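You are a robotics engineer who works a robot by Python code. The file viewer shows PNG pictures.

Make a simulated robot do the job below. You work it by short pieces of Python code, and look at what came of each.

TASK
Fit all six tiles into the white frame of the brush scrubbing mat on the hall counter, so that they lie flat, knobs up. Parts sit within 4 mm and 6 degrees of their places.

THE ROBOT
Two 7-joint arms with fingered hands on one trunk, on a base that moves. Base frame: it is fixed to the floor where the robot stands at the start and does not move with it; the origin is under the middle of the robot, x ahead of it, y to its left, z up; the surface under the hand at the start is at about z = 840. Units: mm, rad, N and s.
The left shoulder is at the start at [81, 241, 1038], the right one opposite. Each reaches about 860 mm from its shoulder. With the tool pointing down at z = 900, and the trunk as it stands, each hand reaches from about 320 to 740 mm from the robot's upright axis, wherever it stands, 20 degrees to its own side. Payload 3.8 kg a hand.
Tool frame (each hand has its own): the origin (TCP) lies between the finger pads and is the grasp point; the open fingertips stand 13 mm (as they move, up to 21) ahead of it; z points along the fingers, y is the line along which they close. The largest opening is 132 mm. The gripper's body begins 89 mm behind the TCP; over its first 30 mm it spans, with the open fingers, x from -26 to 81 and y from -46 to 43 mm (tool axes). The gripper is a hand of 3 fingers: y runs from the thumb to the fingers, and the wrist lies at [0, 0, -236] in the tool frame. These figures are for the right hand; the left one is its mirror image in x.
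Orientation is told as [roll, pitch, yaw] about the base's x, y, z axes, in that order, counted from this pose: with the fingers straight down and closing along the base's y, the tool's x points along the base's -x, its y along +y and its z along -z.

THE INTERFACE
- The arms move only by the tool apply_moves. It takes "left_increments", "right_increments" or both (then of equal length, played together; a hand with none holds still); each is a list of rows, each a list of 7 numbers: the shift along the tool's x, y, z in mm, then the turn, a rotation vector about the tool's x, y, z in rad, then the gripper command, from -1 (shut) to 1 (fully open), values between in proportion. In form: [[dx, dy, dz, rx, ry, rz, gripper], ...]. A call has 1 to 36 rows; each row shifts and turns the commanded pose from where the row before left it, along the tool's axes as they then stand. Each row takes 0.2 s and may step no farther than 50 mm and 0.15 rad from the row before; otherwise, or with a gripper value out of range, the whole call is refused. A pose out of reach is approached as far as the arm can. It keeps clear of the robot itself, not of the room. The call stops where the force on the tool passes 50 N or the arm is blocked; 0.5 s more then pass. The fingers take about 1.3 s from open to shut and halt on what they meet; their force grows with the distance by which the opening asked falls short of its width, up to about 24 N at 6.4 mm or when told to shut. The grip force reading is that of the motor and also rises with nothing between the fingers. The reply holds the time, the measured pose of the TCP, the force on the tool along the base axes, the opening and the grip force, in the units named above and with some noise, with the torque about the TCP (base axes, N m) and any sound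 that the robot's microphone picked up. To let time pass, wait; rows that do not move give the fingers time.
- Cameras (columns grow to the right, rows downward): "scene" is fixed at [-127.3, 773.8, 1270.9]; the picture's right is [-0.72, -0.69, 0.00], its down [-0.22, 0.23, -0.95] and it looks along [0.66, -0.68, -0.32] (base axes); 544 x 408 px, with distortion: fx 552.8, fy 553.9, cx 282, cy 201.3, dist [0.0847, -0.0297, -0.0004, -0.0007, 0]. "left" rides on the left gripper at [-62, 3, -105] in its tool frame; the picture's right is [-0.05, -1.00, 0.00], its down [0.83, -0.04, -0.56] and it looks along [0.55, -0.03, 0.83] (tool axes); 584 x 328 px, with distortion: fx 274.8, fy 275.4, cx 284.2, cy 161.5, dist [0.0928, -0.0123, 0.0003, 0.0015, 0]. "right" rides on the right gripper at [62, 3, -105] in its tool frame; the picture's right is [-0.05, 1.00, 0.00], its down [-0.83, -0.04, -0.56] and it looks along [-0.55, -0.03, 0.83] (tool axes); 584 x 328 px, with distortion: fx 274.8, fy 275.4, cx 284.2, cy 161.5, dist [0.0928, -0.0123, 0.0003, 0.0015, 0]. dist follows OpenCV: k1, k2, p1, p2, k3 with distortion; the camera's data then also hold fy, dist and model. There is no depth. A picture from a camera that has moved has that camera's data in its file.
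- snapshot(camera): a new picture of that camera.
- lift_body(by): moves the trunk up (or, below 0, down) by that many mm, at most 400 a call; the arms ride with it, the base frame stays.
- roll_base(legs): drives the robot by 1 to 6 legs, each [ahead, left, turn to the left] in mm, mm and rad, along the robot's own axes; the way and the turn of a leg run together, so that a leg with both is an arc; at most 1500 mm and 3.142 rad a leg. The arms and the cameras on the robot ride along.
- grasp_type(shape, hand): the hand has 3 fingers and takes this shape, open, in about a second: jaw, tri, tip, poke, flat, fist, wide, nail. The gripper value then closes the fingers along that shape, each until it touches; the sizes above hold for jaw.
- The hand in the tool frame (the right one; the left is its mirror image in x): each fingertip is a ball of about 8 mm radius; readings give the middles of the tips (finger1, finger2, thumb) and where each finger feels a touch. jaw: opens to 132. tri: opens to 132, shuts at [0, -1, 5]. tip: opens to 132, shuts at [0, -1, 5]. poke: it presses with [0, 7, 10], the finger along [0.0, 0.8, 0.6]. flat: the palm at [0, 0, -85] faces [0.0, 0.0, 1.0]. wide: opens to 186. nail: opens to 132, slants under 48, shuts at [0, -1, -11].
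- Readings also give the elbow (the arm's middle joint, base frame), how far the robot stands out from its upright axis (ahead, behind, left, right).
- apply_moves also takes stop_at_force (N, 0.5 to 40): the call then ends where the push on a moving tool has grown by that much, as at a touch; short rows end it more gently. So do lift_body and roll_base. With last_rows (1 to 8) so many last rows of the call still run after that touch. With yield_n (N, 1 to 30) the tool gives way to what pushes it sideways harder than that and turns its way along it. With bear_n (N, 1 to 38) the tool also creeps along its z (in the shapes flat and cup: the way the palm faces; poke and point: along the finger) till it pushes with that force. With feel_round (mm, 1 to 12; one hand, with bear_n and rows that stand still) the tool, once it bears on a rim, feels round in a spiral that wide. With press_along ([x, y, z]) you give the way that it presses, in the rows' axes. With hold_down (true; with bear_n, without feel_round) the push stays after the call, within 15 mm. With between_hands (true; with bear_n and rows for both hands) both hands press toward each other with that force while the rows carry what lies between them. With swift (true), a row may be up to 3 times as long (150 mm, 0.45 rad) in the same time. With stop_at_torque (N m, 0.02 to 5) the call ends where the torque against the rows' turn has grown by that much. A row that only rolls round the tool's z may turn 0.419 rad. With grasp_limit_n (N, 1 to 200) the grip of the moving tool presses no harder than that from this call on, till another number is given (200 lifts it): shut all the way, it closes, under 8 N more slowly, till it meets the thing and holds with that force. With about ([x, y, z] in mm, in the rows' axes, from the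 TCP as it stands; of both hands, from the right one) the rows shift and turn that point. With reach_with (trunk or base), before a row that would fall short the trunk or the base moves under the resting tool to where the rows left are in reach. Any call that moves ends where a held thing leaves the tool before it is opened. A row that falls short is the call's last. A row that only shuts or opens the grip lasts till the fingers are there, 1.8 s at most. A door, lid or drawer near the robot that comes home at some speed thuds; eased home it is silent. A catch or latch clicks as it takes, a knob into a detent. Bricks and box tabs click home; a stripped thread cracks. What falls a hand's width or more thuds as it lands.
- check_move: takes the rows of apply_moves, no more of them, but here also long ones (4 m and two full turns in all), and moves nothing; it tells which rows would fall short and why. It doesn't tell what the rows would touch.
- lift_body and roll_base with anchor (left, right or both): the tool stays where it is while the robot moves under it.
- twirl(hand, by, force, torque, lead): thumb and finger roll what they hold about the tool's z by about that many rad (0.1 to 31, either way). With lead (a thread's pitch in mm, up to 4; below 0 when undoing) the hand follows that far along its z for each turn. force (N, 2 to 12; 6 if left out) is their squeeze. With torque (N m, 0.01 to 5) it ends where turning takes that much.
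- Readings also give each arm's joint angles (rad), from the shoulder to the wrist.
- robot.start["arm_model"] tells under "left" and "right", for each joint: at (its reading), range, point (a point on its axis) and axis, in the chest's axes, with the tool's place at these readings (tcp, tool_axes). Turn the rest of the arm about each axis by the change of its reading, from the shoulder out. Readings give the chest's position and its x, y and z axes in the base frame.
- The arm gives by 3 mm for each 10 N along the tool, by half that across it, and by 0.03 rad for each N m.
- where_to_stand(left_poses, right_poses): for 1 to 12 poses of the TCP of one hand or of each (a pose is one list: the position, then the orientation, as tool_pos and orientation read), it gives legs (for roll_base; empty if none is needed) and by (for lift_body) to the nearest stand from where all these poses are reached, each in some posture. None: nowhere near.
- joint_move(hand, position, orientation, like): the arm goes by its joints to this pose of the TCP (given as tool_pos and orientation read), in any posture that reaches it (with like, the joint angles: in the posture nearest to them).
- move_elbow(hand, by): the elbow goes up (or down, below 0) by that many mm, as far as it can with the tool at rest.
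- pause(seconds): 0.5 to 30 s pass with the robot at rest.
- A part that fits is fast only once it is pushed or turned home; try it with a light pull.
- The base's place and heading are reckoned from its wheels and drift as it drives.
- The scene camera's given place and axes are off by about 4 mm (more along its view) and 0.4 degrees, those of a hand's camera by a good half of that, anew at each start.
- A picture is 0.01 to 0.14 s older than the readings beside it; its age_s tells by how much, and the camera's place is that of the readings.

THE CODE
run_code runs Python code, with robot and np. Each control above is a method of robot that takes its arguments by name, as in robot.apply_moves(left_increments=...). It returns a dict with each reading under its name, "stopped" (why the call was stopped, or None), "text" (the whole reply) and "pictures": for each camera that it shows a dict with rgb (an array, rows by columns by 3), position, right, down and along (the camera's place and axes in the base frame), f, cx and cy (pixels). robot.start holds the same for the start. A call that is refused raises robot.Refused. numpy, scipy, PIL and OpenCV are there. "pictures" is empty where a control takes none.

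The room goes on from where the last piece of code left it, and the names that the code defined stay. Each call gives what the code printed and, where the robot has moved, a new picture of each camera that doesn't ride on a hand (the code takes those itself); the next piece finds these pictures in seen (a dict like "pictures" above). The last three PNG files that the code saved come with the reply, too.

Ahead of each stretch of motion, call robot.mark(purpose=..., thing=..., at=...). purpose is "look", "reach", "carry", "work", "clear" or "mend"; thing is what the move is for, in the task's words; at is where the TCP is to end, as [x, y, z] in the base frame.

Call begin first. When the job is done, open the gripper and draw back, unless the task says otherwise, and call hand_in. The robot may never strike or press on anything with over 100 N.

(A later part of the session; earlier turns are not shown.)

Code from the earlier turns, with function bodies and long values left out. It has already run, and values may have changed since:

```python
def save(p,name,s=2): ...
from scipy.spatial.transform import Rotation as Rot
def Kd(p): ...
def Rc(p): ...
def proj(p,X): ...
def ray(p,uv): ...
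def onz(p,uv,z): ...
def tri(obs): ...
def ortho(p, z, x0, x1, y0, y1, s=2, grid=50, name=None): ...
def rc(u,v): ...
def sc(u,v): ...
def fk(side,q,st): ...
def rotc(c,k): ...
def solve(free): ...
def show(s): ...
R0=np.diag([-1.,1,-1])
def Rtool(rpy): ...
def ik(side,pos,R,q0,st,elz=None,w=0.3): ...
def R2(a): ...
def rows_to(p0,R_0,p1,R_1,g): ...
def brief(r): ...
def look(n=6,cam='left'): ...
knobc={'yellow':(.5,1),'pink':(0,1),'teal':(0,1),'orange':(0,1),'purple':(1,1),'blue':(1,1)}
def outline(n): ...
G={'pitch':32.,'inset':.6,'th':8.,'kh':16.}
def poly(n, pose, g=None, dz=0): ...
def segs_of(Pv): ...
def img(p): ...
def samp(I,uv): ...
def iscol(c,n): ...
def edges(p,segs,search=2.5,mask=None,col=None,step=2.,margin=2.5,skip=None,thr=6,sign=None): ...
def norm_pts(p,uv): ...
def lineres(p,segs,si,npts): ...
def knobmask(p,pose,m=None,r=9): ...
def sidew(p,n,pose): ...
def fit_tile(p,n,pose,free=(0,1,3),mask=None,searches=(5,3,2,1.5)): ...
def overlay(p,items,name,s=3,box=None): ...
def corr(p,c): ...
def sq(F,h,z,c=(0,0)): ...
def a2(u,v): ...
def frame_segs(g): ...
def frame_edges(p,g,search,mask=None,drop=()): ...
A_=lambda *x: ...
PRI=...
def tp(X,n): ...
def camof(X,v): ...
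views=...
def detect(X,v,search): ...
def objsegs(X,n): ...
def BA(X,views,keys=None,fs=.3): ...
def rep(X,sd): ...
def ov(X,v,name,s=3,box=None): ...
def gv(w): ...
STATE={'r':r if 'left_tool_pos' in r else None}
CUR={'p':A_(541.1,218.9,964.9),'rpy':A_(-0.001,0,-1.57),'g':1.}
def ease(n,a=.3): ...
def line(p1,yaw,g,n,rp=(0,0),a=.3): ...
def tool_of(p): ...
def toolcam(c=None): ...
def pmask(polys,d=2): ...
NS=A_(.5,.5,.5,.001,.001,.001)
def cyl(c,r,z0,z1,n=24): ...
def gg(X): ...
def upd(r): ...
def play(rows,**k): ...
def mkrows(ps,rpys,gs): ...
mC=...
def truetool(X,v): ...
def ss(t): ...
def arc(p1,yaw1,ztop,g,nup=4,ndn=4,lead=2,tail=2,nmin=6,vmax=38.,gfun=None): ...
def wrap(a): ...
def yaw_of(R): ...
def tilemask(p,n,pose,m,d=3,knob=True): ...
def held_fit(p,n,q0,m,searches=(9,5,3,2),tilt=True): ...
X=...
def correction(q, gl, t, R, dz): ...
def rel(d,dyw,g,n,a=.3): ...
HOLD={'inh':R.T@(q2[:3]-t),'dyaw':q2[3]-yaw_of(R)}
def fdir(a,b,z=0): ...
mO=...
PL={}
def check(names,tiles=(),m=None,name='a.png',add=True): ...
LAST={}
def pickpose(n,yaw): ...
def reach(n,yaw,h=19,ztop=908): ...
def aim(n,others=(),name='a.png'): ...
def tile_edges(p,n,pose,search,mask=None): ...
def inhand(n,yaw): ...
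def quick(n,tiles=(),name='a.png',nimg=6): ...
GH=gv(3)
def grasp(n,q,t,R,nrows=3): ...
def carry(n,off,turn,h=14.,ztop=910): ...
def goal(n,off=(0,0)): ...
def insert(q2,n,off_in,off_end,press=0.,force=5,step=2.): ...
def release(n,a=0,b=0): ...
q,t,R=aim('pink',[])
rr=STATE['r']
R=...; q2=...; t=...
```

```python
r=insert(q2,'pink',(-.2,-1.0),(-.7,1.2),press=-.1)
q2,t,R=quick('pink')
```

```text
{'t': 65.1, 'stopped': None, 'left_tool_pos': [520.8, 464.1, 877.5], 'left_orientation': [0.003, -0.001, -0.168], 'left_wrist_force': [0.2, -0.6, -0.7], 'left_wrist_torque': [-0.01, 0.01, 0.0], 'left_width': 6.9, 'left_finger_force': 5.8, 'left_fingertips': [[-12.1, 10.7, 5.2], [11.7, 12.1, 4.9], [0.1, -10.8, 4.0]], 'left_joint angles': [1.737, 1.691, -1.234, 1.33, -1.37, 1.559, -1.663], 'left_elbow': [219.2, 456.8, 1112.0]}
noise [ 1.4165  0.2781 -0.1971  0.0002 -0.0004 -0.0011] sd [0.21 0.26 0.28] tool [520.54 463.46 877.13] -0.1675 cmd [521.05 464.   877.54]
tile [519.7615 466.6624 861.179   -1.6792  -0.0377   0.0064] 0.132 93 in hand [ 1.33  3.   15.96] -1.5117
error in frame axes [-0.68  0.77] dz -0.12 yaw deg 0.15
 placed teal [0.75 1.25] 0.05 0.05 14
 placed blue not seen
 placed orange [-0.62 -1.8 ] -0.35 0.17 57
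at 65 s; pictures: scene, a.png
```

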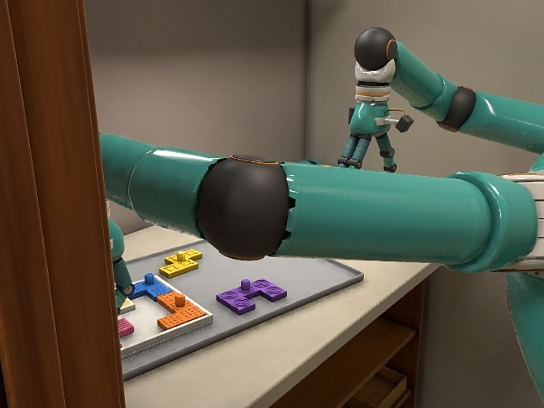

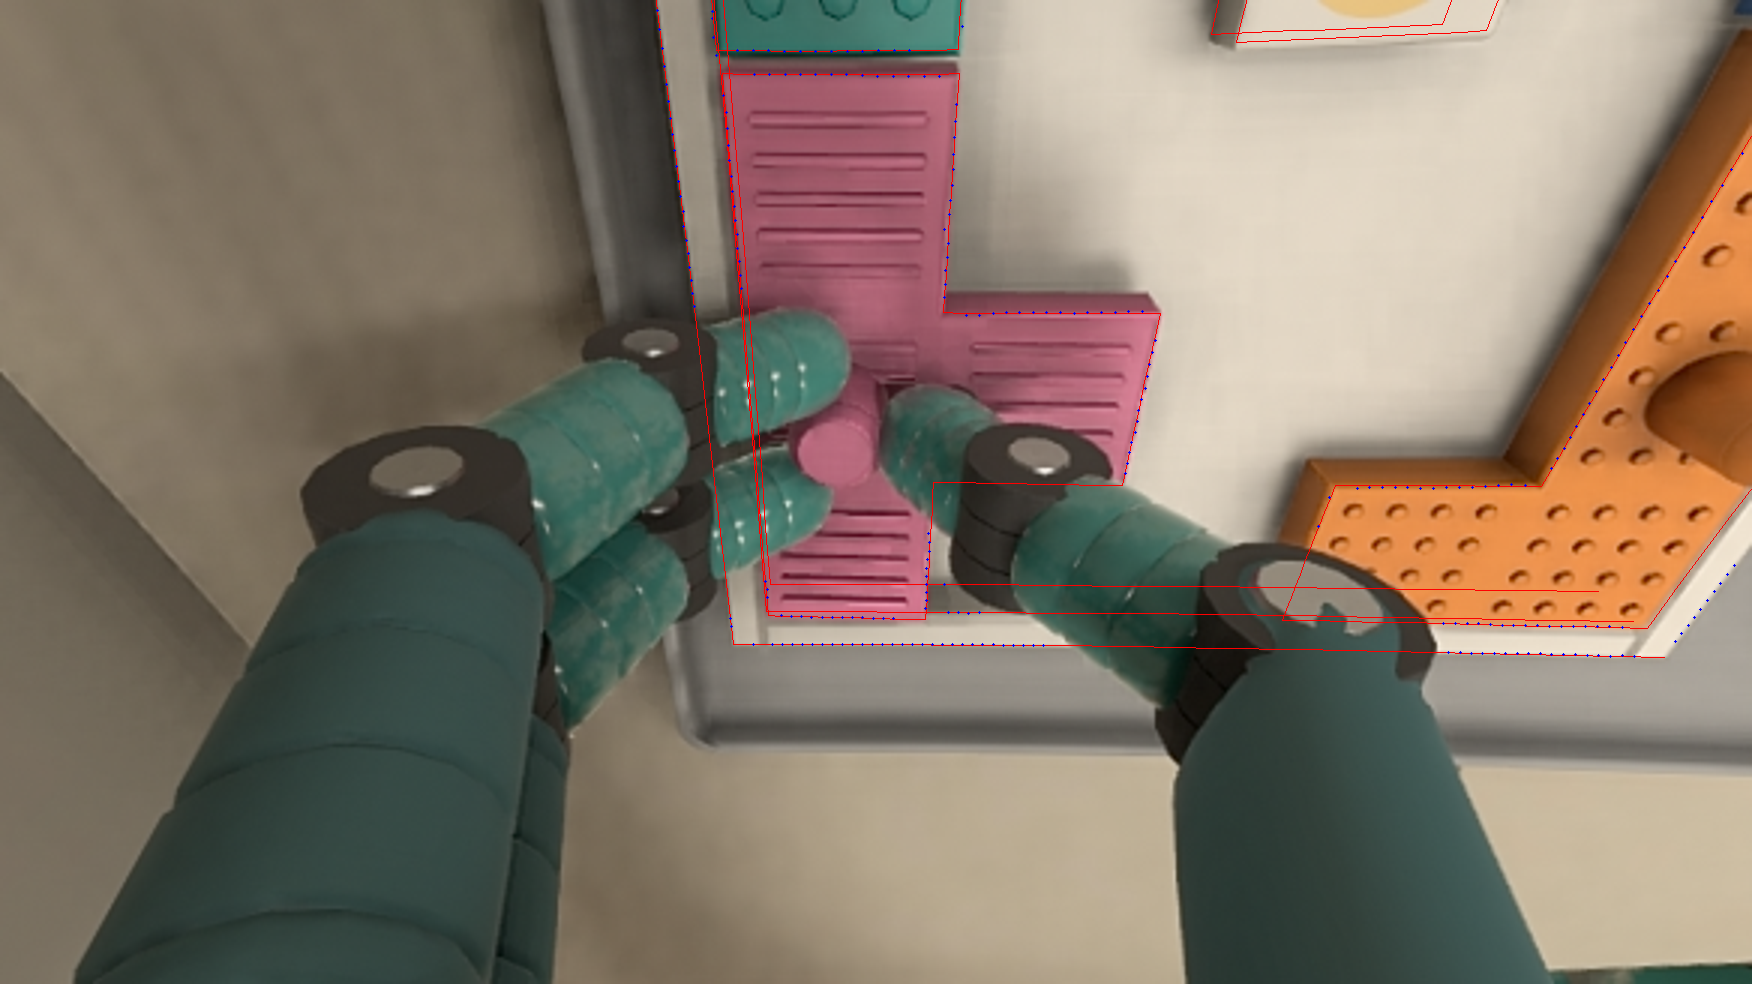

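```python
r=release('pink')
t,R=check(['pink','orange'],name='b.png')
PL['pink']=LAST['pink'].copy()
r=reach('purple',np.radians(-7))
q,t,R=aim('purple',[])
```

```text
{'t': 66.3, 'stopped': None, 'left_tool_pos': [520.9, 464.2, 877.6], 'left_orientation': [0.003, -0.001, -0.168], 'left_wrist_force': [-1.2, -0.1, -0.2], 'left_wrist_torque': [-0.01, -0.01, -0.02], 'left_width': 22.2, 'left_finger_force': 0.1, 'left_fingertips': [[-12.2, 19.1, 5.1], [12.0, 19.1, 5.2], [0.0, -18.9, 2.6]], 'left_joint angles': [1.738, 1.689, -1.234, 1.33, -1.37, 1.559, -1.663], 'left_elbow': [219.2, 456.8, 1112.0]}
noise [ 1.3225  0.1905 -0.0957  0.0003 -0.0007 -0.0008] tool [520.59 463.54 877.19] -0.167
pink flat fit [-0.66  0.76] 0.03 0.32 | free [-0.86  0.72] dz -0.74 [-0.006 -0.   ] 0.13 94
orange flat fit [-0.68 -1.78] -0.21 0.2 | free [2.59 2.42] dz 3.76 [ 0.043 -0.009] 0.08 47
13 every row is in reach
{'t': 69.2, 'stopped': None, 'left_tool_pos': [476.2, 224.5, 888.5], 'left_orientation': [0.002, 0.004, -0.122], 'left_wrist_force': [-0.4, 0.1, 0.3], 'left_wrist_torque': [-0.02, 0.01, -0.04], 'left_width': 22.6, 'left_finger_force': 0.1, 'left_fingertips': [[-12.2, 19.1, 5.1], [12.0, 19.1, 5.2], [-0.2, -19.6, 3.8]], 'left_joint angles': [1.92, 1.553, -1.23, 1.963, -1.36, 1.583, -0.82], 'left_elbow': [265.6, 432.2, 1117.1]}
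noise [ 0.5807 -0.356  -0.2831 -0.0002 -0.0004 -0.    ] tool [476.74 224.63 888.6 ] -0.1208 cmd [477.76 225.85 890.54] [ 0.      0.     -0.1222]
purple [478.176 229.269 856.635  -0.107] 0.1 model [478.176 229.225  -0.107] in tool [-0.95  4.74 31.96]
at 69 s; pictures: scene, b.png, a.png
```

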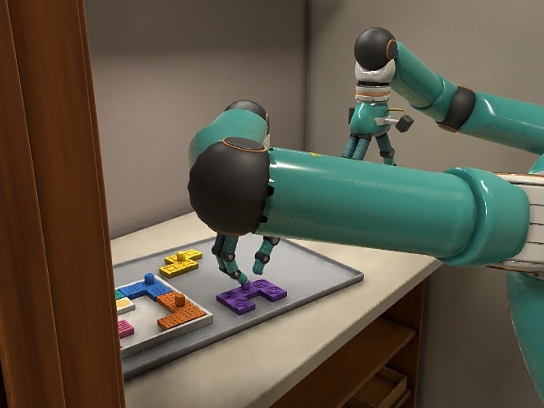

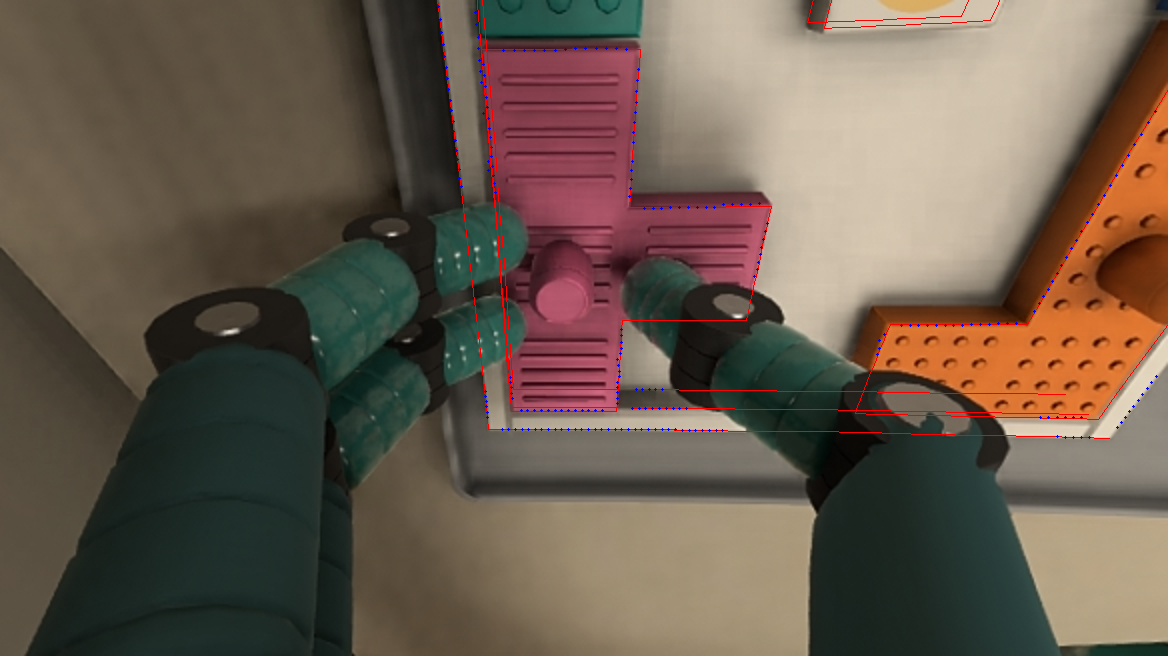

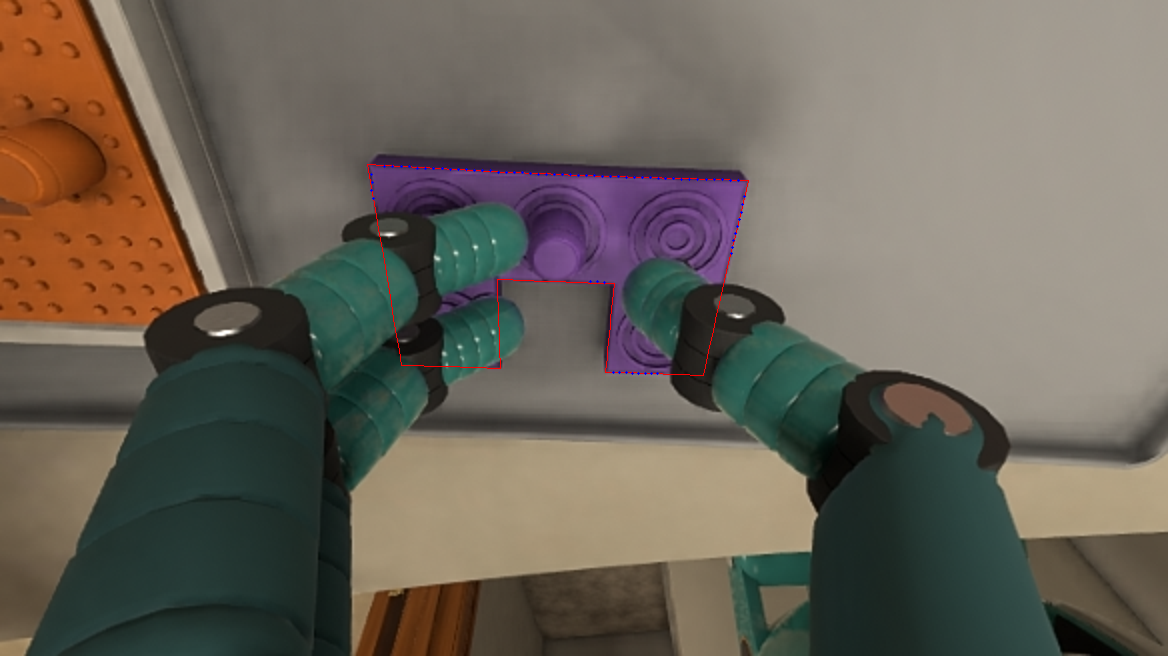

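```python
def good():
    rr=STATE['r']
    return 4.5<rr['left_width']<10 and rr['left_finger_force']>3 and len(rr['left_touch'])==3 and all(x is not None and len(x)==3 for x in rr['left_touch']) and HOLD['inh'][2]<16.2
grasp('purple',q,t,R)
if good():
    r=carry('purple',(-.3,.25),np.pi,h=14.5)
    if r['stopped'] is None: q2,t,R=quick('purple',name='b.png')
```

```text
move [  1.06   1.24 -17.06]
{'t': 71.5, 'stopped': None, 'left_tool_pos': [477.1, 226.9, 872.7], 'left_orientation': [0.002, 0.004, -0.122], 'left_wrist_force': [0.2, 0.1, -0.7], 'left_wrist_torque': [0.0, -0.01, 0.02], 'left_width': 7.9, 'left_finger_force': 3.3, 'left_fingertips': [[-11.8, 11.4, 5.0], [12.4, 11.4, 5.1], [-0.1, -13.1, 3.5]], 'left_joint angles': [1.887, 1.552, -1.239, 1.967, -1.384, 1.548, -0.827], 'left_elbow': [264.4, 431.2, 1111.6]}
[[-5.7, 6.3, 4.7], [5.6, 8.0, 5.0], [-0.4, -5.1, 3.7]]
tool [478.2  226.14 872.23] cmd [478.82 227.09 873.47] tile [479.137 229.564 857.334  -0.104   0.      0.   ] 0.2 [478.437 228.809 855.935  -0.109   0.015   0.004] 0.19 in hand [ 0.06  2.65 16.3 ]
at 71 s; pictures: scene, a.png
```

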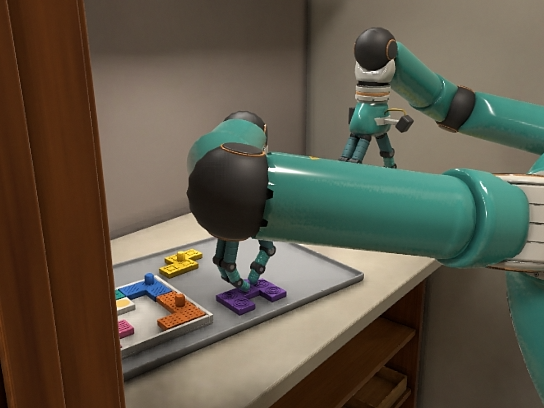

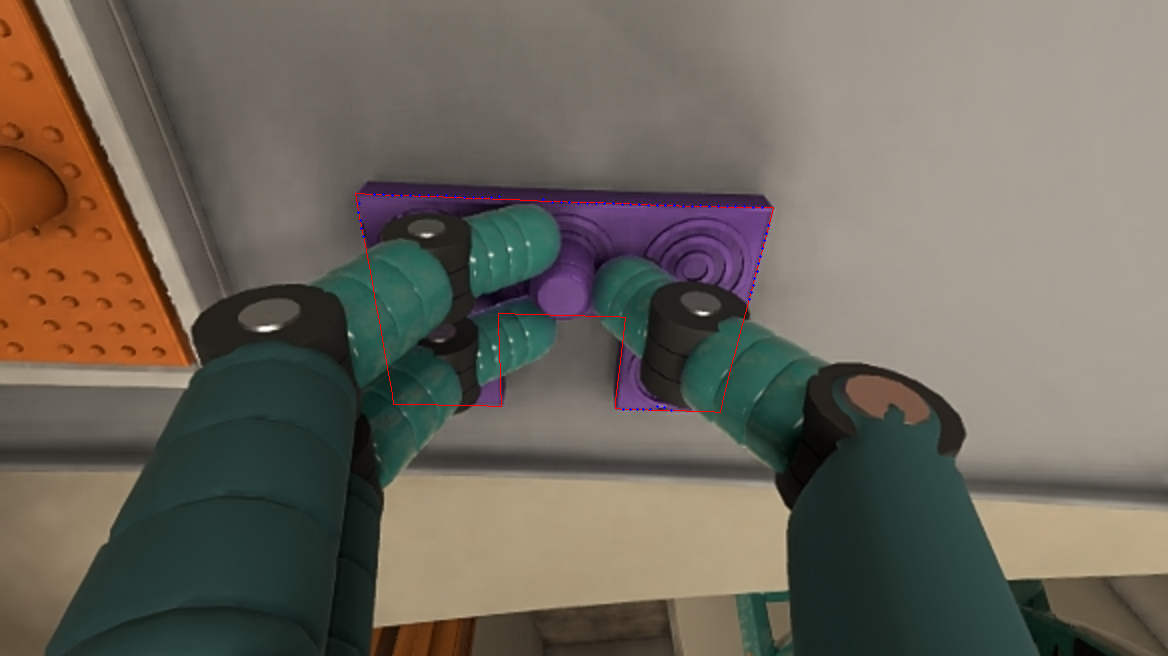

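```python
HOLD['inh']=A_(0,3.3,15.3);HOLD['dyaw']+=.003
r=carry('purple',(-.3,.25),np.pi,h=14.5)
if r['stopped'] is None: q2,t,R=quick('purple',name='b.png')
```

```text
31 every row is in reach [545.2 402.3 891.1] 3.0141975181162763
{'t': 78.0, 'stopped': None, 'left_tool_pos': [546.3, 401.2, 891.8], 'left_orientation': [0.0, 0.002, 3.008], 'left_wrist_force': [0.5, -0.1, -1.0], 'left_wrist_torque': [0.02, -0.02, 0.02], 'left_width': 7.8, 'left_finger_force': 6.4, 'left_fingertips': [[-12.0, 9.5, 4.1], [12.4, 11.4, 5.1], [0.1, -12.2, 3.0]], 'left_joint angles': [1.925, 1.606, -1.36, 1.384, -1.363, 1.585, 1.669], 'left_elbow': [250.1, 443.6, 1118.5]}
[[-6.1, 7.0, 3.6], [6.3, 6.9, 5.0], [-0.2, -4.6, 4.3]]
noise [ 0.936   0.9203 -0.3349  0.0007 -0.0004 -0.0005] sd [0.27 0.31 0.17] tool [546.08 401.97 891.52] 3.0093 cmd [545.19 402.3  891.1 ]
tile [545.4431 399.486  874.9831   3.0561   0.0509   0.0469] 0.101 52 in hand [-0.31  2.58 16.54] 0.0469
error in frame axes [0.32 0.78] dz 13.68 yaw deg 1.46
 placed teal [1.32 1.37] 0.34 0.15 54
 placed blue not seen
 placed orange [ 0.27 -1.1 ] -0.18 0.2 58
 placed pink [0.41 0.82] -0.14 0.16 63
at 78 s; pictures: scene, b.png
```

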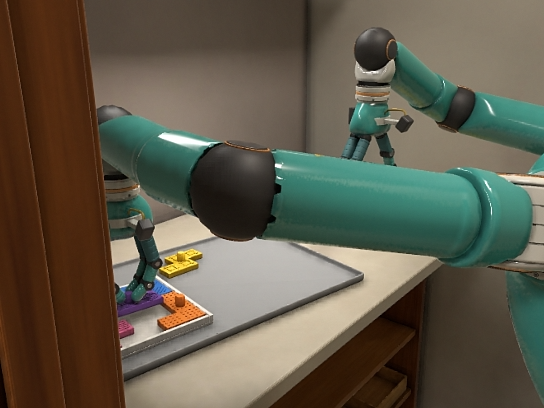

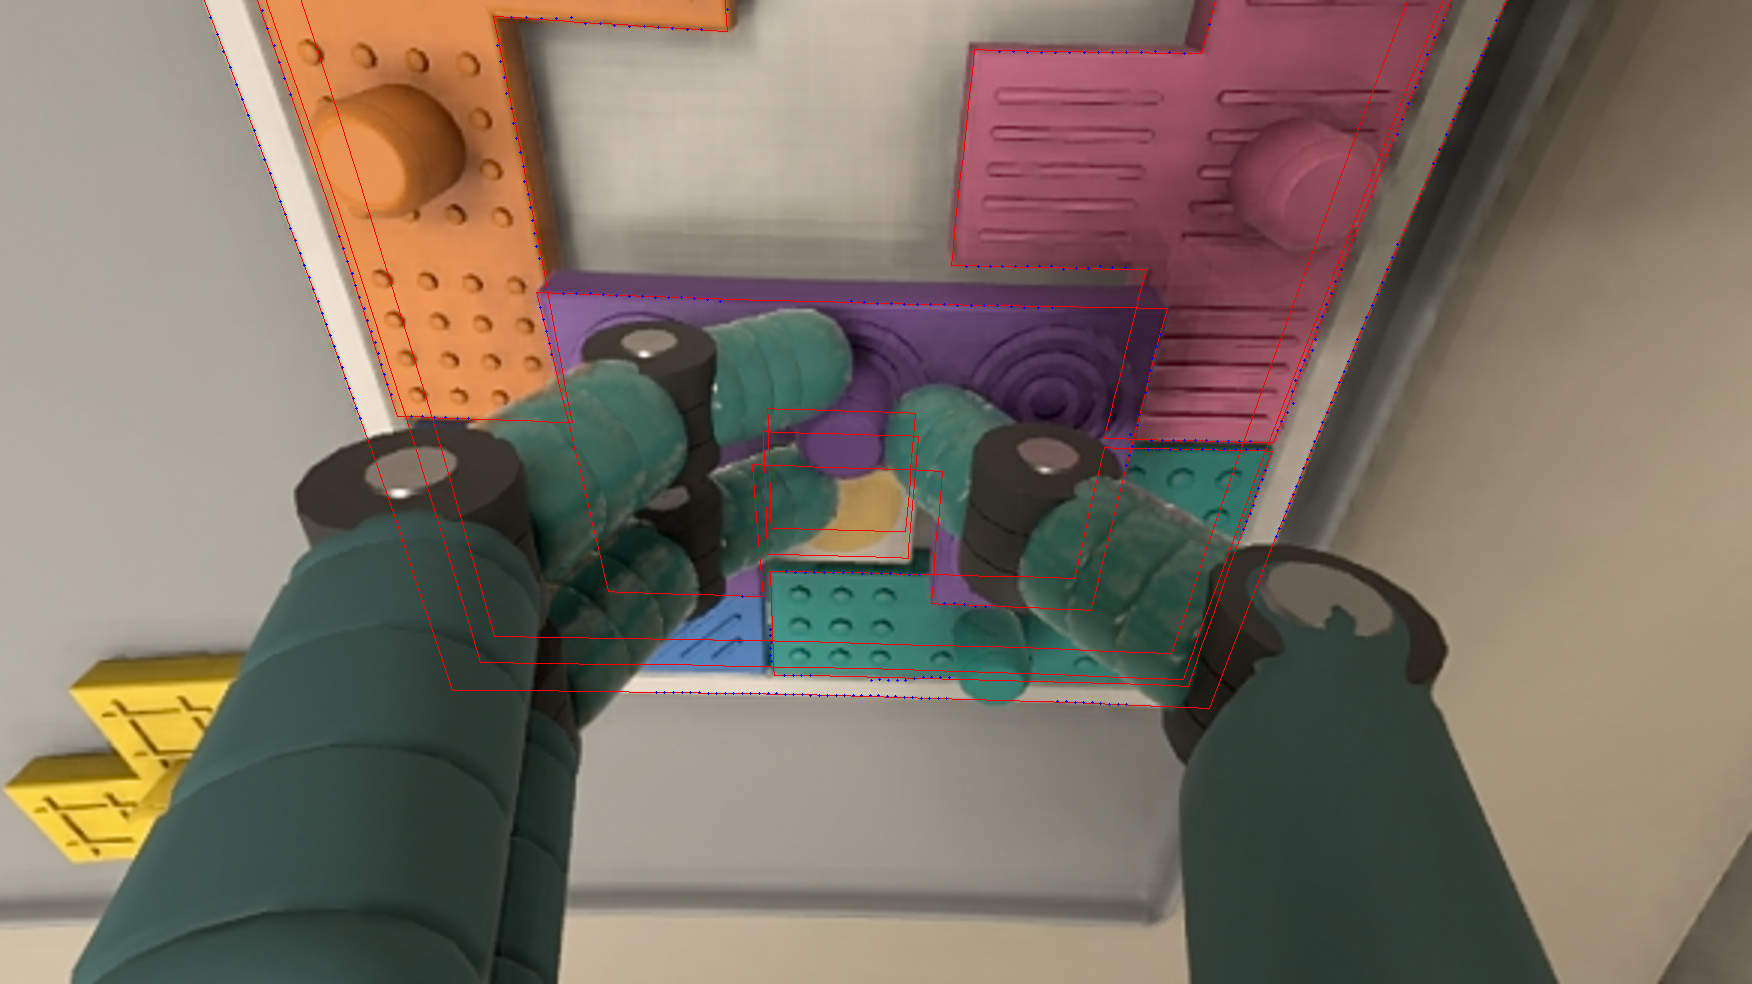

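```python
v=views[-1];p=camof(X,v)
pp=dict(p);pp['rgb']=(255*(p['rgbf']/255)**.55).astype(np.uint8)
def ringsegs(n,pose,cell,r,h=.5):
    R=Rot.from_rotvec([pose[4],pose[5],0]).as_matrix()@Rot.from_euler('z',pose[3]).as_matrix()
    a=np.linspace(0,2*np.pi,25)[:-1];c=(A_(*cell)-knobc[n])*G['pitch']
    return segs_of(np.c_[c[0]+r*np.cos(a),c[1]+r*np.sin(a),np.full(24,h)]@R.T+pose[:3])
def its(q): return [(segs_of(poly('purple',q)),None),(segs_of(poly('purple',q,dz=-9)),None),(ringsegs('purple',q,(1,0),3.5),None),(ringsegs('purple',q,(1,0),13),None),(ringsegs('purple',q,(1,1),5.6,16),None)]
overlay(pp,[],'a.png',7,(170,80,400,215));overlay(pp,its(q2),'b.png',7,(170,80,400,215))
va=views[-2];pa=camof(X,va);ppa=dict(pa);ppa['rgb']=(255*(pa['rgbf']/255)**.55).astype(np.uint8)
overlay(ppa,its(np.r_[tp(X,'purple'),0,0]),'c.png',7,(170,65,400,200))
```

```text
at 78 s; pictures: a.png, b.png, c.png
```

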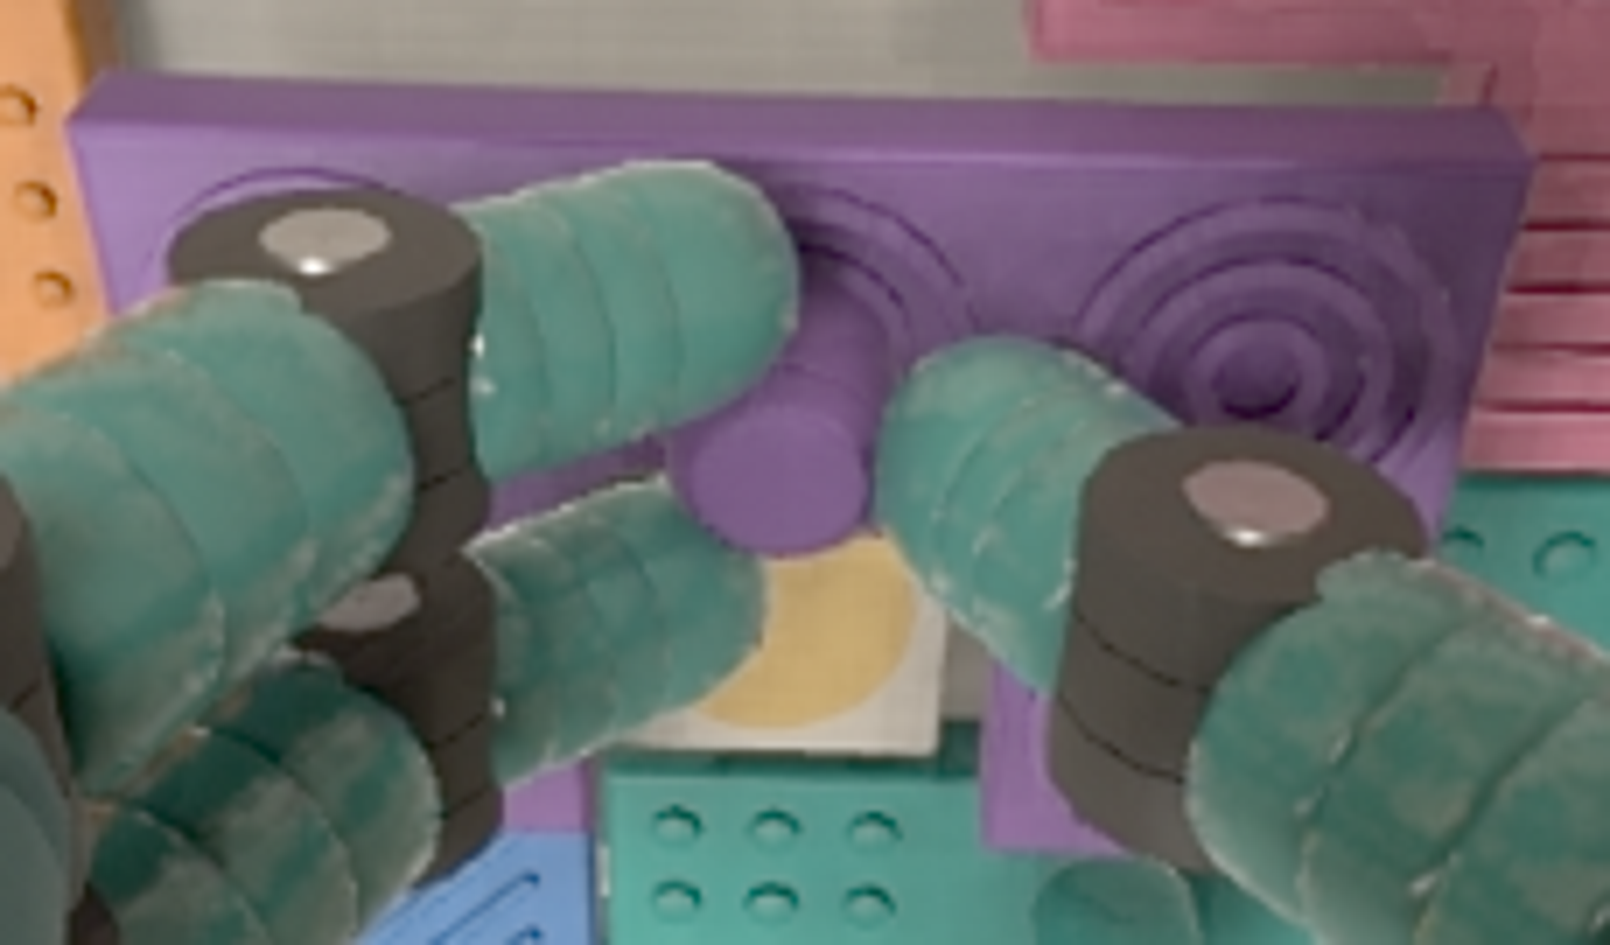

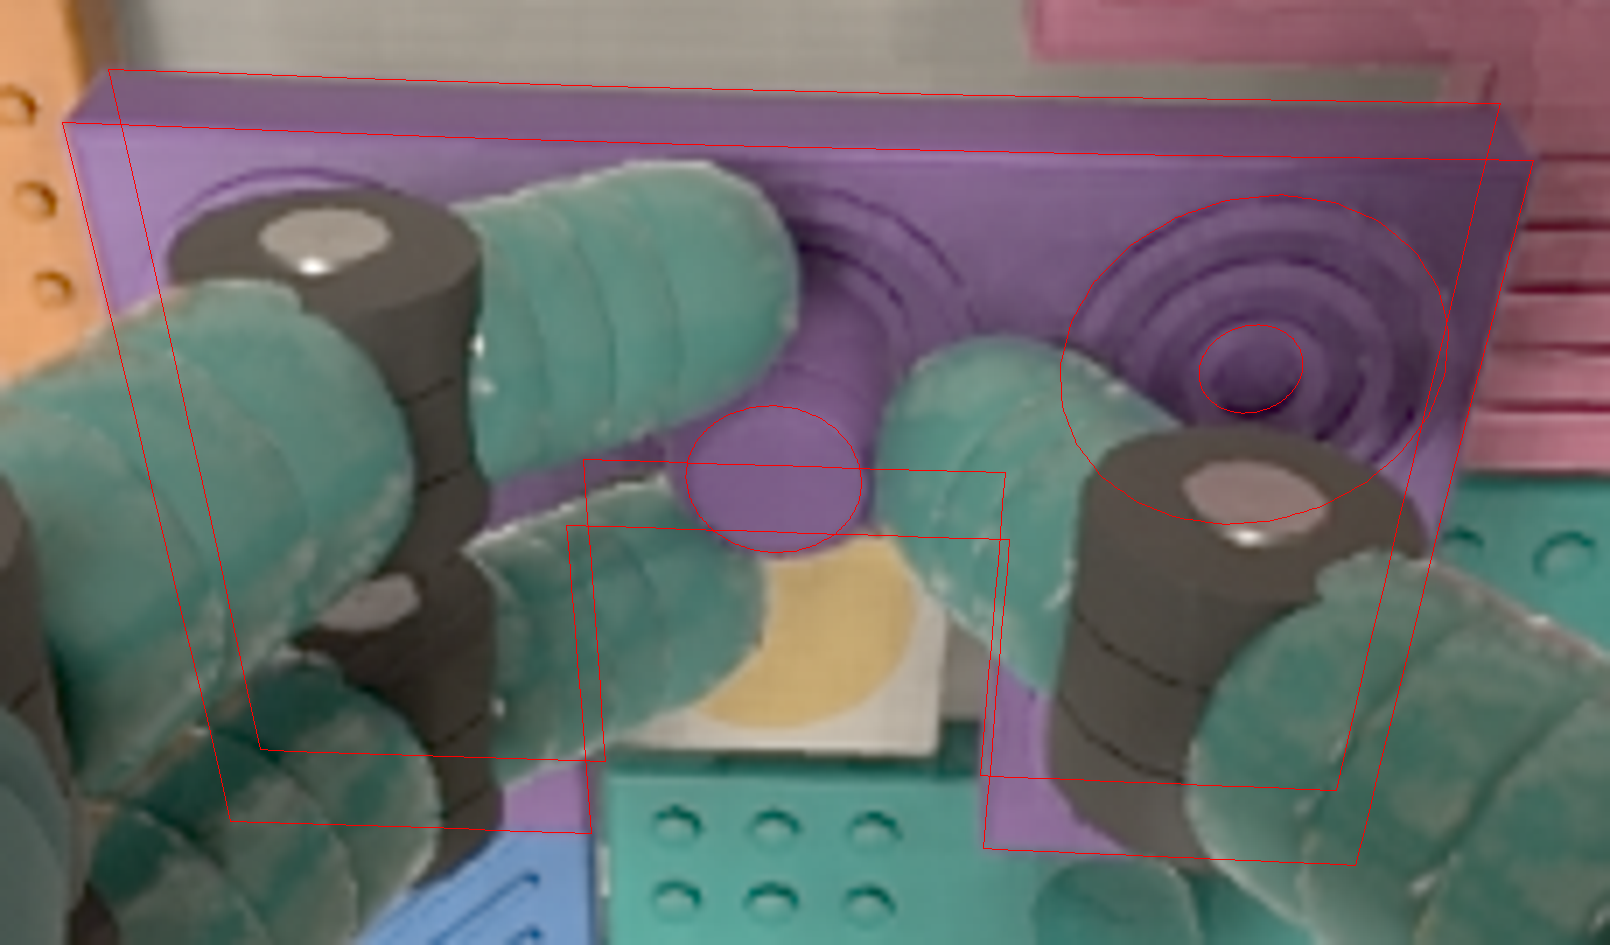

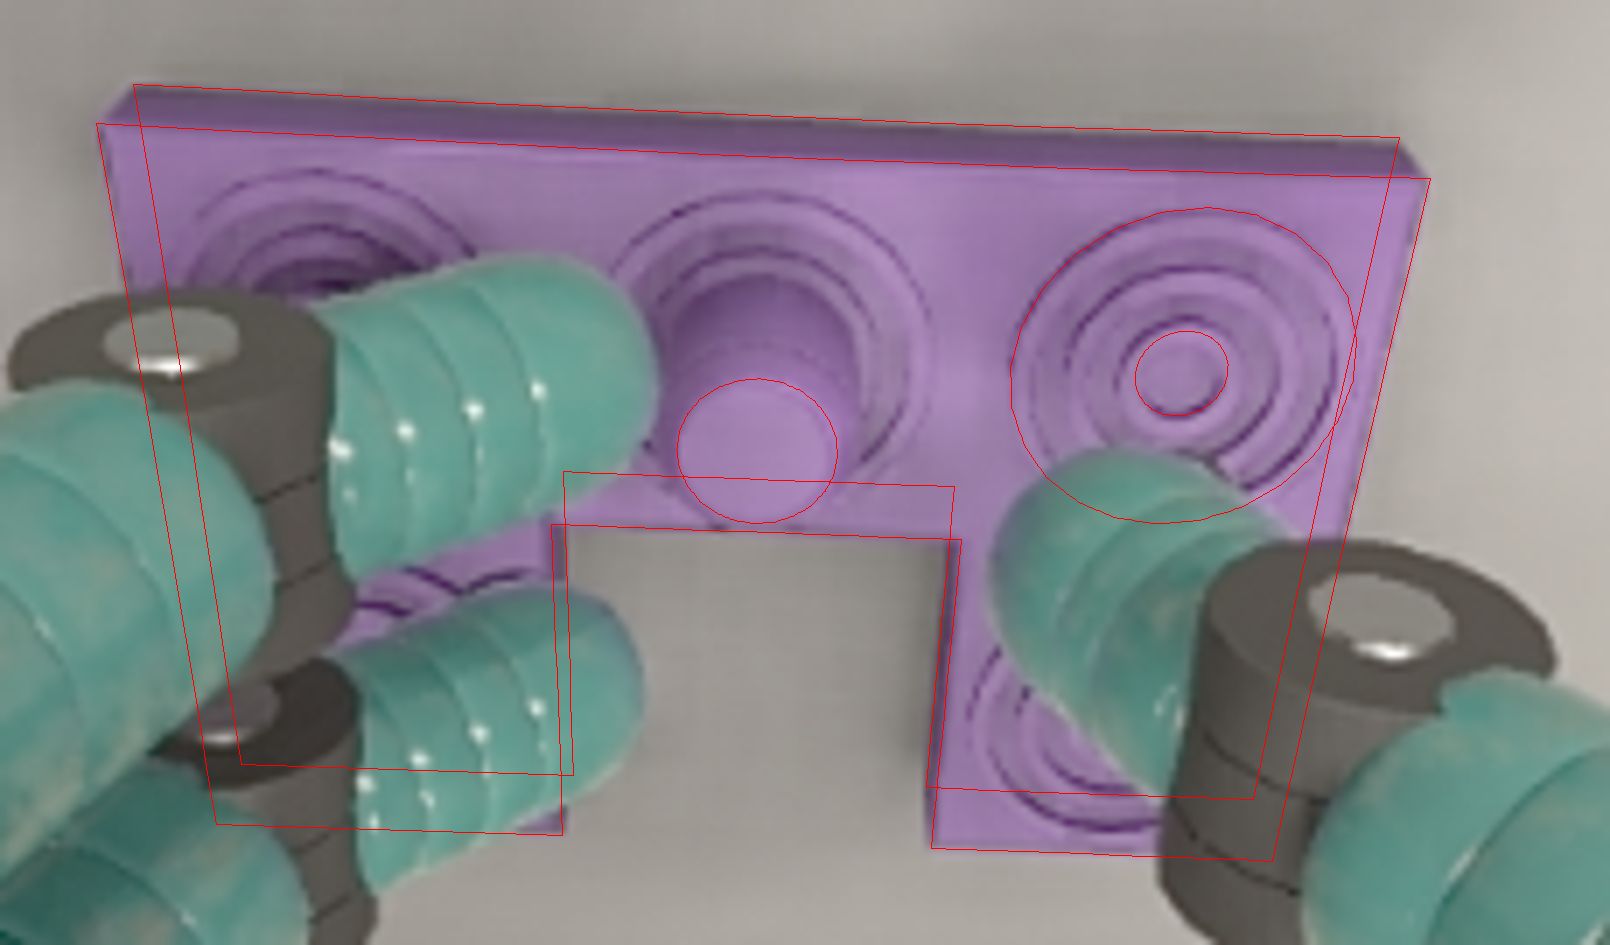

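```python
def ppose(X,n): a=X['P:'+n];return A_(a[0],a[1],X['zs'][0],a[2])
def objsegs(X,n):
    if n=='frame': return frame_segs(X)
    if n.startswith('P:'): return segs_of(poly(n[2:],ppose(X,n[2:]),gg(X)))
    return segs_of(poly(n,tp(X,n),gg(X)))
for i,w in enumerate(views):
    if w['cam']=='cL':
        t_,R_=truetool(X,w);print(i,t_.round(),round(yaw_of(R_),2),w['frame'],'open' if (w['mask'] is not None and (w['mask']>=mO).all()) else 'shut',[(o[0],len(o[1])) for o in w['obs']])
```

```text
0 [541. 220. 965.] -1.57 True shut [('yellow', 117), ('teal', 105), ('purple', 137), ('frame', 658)]
3 [539. 222. 904.] -1.57 True shut [('yellow', 74), ('teal', 94), ('purple', 84), ('frame', 429)]
4 [540. 223. 873.] -1.57 True shut [('yellow', 46), ('purple', 105), ('frame', 138)]
5 [613. 421. 890.] 1.59 True shut [('yellow', 68), ('frame', 287)]
6 [614. 422. 889.] 1.64 True shut [('yellow', 65), ('frame', 272)]
7 [616. 422. 877.] 1.64 True shut [('yellow', 42), ('frame', 232)]
8 [616. 425. 876.] 1.64 True open [('yellow', 39), ('frame', 237)]
9 [475. 147. 891.] 1.56 False open [('orange', 87)]
10 [476. 147. 908.] 1.56 False shut [('orange', 86), ('purple', 39)]
11 [600. 323. 889.] -0.02 True shut [('frame', 353)]
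12 [601. 325. 875.] -0.01 True shut [('frame', 317)]
13 [602. 324. 875.] -0.01 True open [('frame', 303)]
14 [533.  98. 890.] 1.46 False open [('orange', 115), ('pink', 82)]
15 [506. 344. 890.] 3.03 True shut [('frame', 207)]
16 [507. 341. 877.] 3.04 True shut [('frame', 208)]
17 [507. 341. 875.] 3.04 True open [('frame', 203)]
18 [639. 113. 889.] 1.18 False open [('pink', 81)]
19 [520. 460. 890.] -0.15 True shut [('frame', 56)]
20 [521. 463. 877.] -0.17 True shut [('frame', 86)]
21 [521. 464. 877.] -0.17 True open [('frame', 97)]
22 [477. 225. 889.] -0.12 False open [('purple', 69)]
23 [546. 402. 892.] 3.01 True shut [('frame', 116)]
at 78 s; pictures: none, as the robot has not moved
```

```python
X['zs']=A_(861.3)
for n in PL: X['P:'+n]=A_(PL[n][0],PL[n][1],PL[n][3])
plc={8:['teal'],11:['teal'],12:['teal'],13:['teal','blue'],15:['teal','blue'],16:['teal','blue'],17:['teal','blue','orange'],19:['teal','orange'],20:['teal','orange'],21:['teal','orange','pink'],23:['teal','orange','pink','blue']}
mhP=tilemask(camof(X,views[23]),'purple',q2,mC)
def detectP(i,s):
    w=views[i];p=camof(X,w);m=mO if (w['mask']>=mO).all() else mC
    if i==23: m=mhP
    w['obs']=[o for o in w['obs'] if not o[0].startswith('P:')]
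    for n in plc[i]:
        E=tile_edges(p,n,ppose(X,n),s,m)
        if len(E): w['obs'].append(('P:'+n,E,E[:,0].astype(int),norm_pts(p,E[:,1:])))
use=[views[i] for i in (0,3,4,5,6,7,8,11,12,13,15,16,17,19,20,21,23)]
keys=['F','ho','hi','hb','zr','zi','zf','zb','zs','zt','pitch','inset','yellow','teal','purple']+['P:'+n for n in PL]+[w['noise'] for w in use]
Xold=dict(X)
for s in (2.5,1.5):
    for i in plc: detectP(i,s)
    X,sd=BA(X,use,keys,fs=.3)
rep(X,{k:sd[k] for k in keys[:12]});G.update(gg(X));ZS=X['zs'][0]
for n in PL:
    PL[n]=ppose(X,n);go=goal(n);print(n,(R2(-X['F'][2])@(PL[n][:2]-go[:2])).round(2),round(np.degrees(wrap(PL[n][3]-go[3])),2))
v=views[23];p=camof(X,v);t,R=truetool(X,v)
def fit6(p,n,q,m):
    for s in (2.5,1.5): q,E,e=fit_tile(p,n,q,(0,1,2,3,4,5),m,searches=(s,))
    return q,E,e
q2,E,e=fit6(p,'purple',q2,mC);gl=goal('purple')
print(X[v['noise']].round(4),t.round(2),q2.round(4),e,(R2(-X['F'][2])@(q2[:2]-gl[:2])).round(2),np.degrees(wrap(q2[3]-gl[3])),R.T@(q2[:3]-t))
print('lowest corner',poly('purple',q2,dz=-9)[:,2].min())
ov(X,v,'a.png',3)
```

```text
F [544.5979, 399.0633, -0.1104] +- [0.157, 0.16, 0.0]
ho [87.61] +- [0.092]
hi [80.66] +- [0.094]
hb [15.21] +- [0.109]
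zr [860.82] +- [0.208]
zi [858.85] +- [0.216]
zf [850.63] +- [0.221]
zb [859.99] +- [0.261]
zs [861.6] +- [0.209]
zt [856.52] +- [0.219]
pitch [31.99] +- [0.042]
inset [0.66] +- [0.023]
teal [0.66 1.04] 0.29
blue [0.7  0.32] -0.06
orange [-0.32 -0.84] -0.35
pink [-0.11  0.77] -0.0
[ 1.4013  0.0178 -1.0166  0.0023  0.0004 -0.0002] [545.15 402.41 891.69] [544.4933 399.9134 875.1828   3.056    0.0502   0.045 ] 0.10105665580095574 [-0.2   0.83] 1.420450137937793 [-0.35514048  2.58332081 16.50187753]
lowest corner 861.6997505410534
at 78 s; pictures: a.png
```

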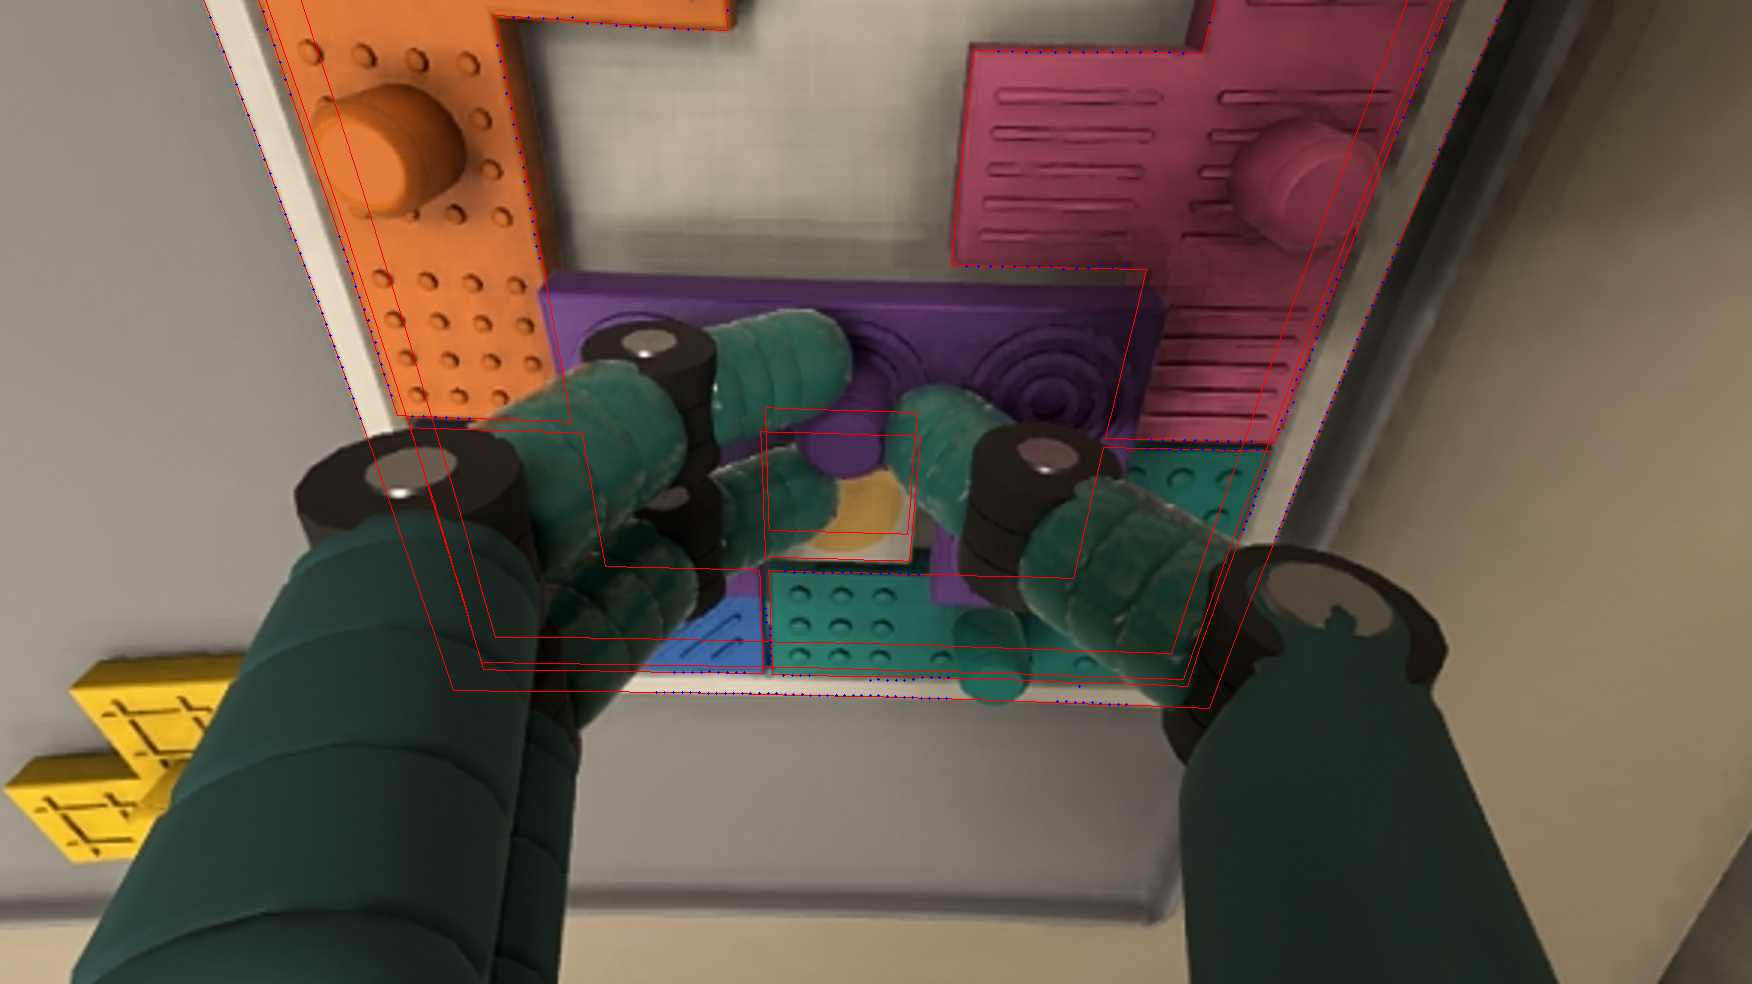

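```python
def level(n,q,t,R,off,dz,nrows=3,k=1.):
    gl=goal(n,off)
    Rt=Rot.from_rotvec([q[4]*k,q[5]*k,0]).as_matrix();dR=Rot.from_euler('z',wrap(gl[3]-q[3])).as_matrix()@Rt.T
    newk=A_(gl[0],gl[1],q[2]+dz);d=newk-dR@(q[:3]-t)-t
    o=Rot.from_matrix(dR@Rtool(CUR['rpy'])@R0).as_euler('xyz');o[2]+=2*np.pi*np.round((CUR['rpy'][2]-o[2])/(2*np.pi))
    print(d.round(2),o.round(4))
    return play(line(CUR['p']+d,o[2],GH,nrows,rp=o[:2]))
def hold6(q,t,R):
    HOLD['inh']=R.T@(q[:3]-t);HOLD['Rin']=R.T@Rot.from_rotvec([q[4],q[5],0]).as_matrix()@Rot.from_euler('z',q[3]).as_matrix()
def pred6(t,R):
    M=R@HOLD['Rin'];z=M[:,2];ax=np.cross([0,0,1],z);Y=Rot.from_rotvec(ax).as_matrix().T@M
    return np.r_[t+R@HOLD['inh'],np.arctan2(Y[1,0],Y[0,0]),ax[:2]]
def measure(n,name='a.png'):
    V=look(6);k='n%d'%(len(views)+1);X[k]=np.zeros(6);PRI[k]=(np.zeros(6),NS*[2,2,2,1.5,1.5,1.5])
    v={'p':V,'cam':'cL','noise':k,'tiles':[],'frame':True,'mask':mC,'w':1}
    t,R=truetool(X,v);p=camof(X,v)
    q,E,e=fit_tile(p,n,pred6(t,R),(0,1,3),mC,searches=(5,3));q,E,e=fit6(p,n,q,mC);hold6(q,t,R)
    mh=tilemask(p,n,q,mC);m=mh
    for o in PL: m=tilemask(p,o,PL[o],m,d=2)
    v['mask']=m
    for s,fs in ((5,2),(3,.7),(2,.4),(1.5,.3)):
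        detect(X,v,s);p=camof(X,v)
        for o in PL:
            E_=tile_edges(p,o,ppose(X,o),min(s,3),mh)
            if len(E_): v['obs'].append(('P:'+o,E_,E_[:,0].astype(int),norm_pts(p,E_[:,1:])))
        Y,sd=BA(X,[v],[k],fs=fs);X[k]=Y[k]
    views.append(v);t,R=truetool(X,v);p=camof(X,v);q,E,e=fit6(p,n,pred6(t,R),mC);hold6(q,t,R);gl=goal(n)
    print('noise',X[k].round(4),'tool',t.round(2),'cmd',CUR['p'].round(2),'in hand',HOLD['inh'].round(2),'res',round(e,2),len(E))
    print('error',(R2(-X['F'][2])@(q[:2]-gl[:2])).round(2),'dz',round(q[2]-gl[2],2),'yaw deg',round(np.degrees(wrap(q[3]-gl[3])),2),'tilt',q[4:].round(3),'lowest',round(poly(n,q,dz=-9)[:,2].min(),1))
    pp=dict(p);pp['rgb']=(255*(p['rgbf']/255)**.7).astype(np.uint8)
    overlay(pp,[(objsegs(X,o[0]),o[1]) for o in v['obs']]+[(segs_of(poly(n,q)),E)],name,3)
    return q,t,R
hold6(q2,t,R)
r=level('purple',q2,t,R,(0,.2),-1.5,k=.95)
q2,t,R=measure('purple')
```

```text
[-0.5   0.13 -1.62] [0.0419 0.0484 2.9904]
{'t': 78.8, 'stopped': None, 'left_tool_pos': [544.6, 403.1, 890.1], 'left_orientation': [0.035, 0.051, 2.985], 'left_wrist_force': [0.2, -0.7, -0.7], 'left_wrist_torque': [0.03, -0.01, 0.02], 'left_width': 7.8, 'left_finger_force': 5.8, 'left_fingertips': [[-12.0, 9.5, 4.1], [12.0, 10.6, 5.3], [0.1, -12.2, 3.0]], 'left_joint angles': [1.899, 1.648, -1.347, 1.412, -1.323, 1.524, 1.627], 'left_elbow': [236.7, 447.7, 1120.1]}
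noise [ 0.9875 -0.2471  0.5182  0.0005  0.0004  0.0009] tool [543.91 402.85 889.8 ] cmd [544.69 402.44 889.48] in hand [-0.44  2.14 16.43] res 0.09 55
error [-0.83  0.93] dz 11.86 yaw deg -0.45 tilt [-0.016  0.006] lowest 863.5
at 79 s; pictures: scene, a.png
```

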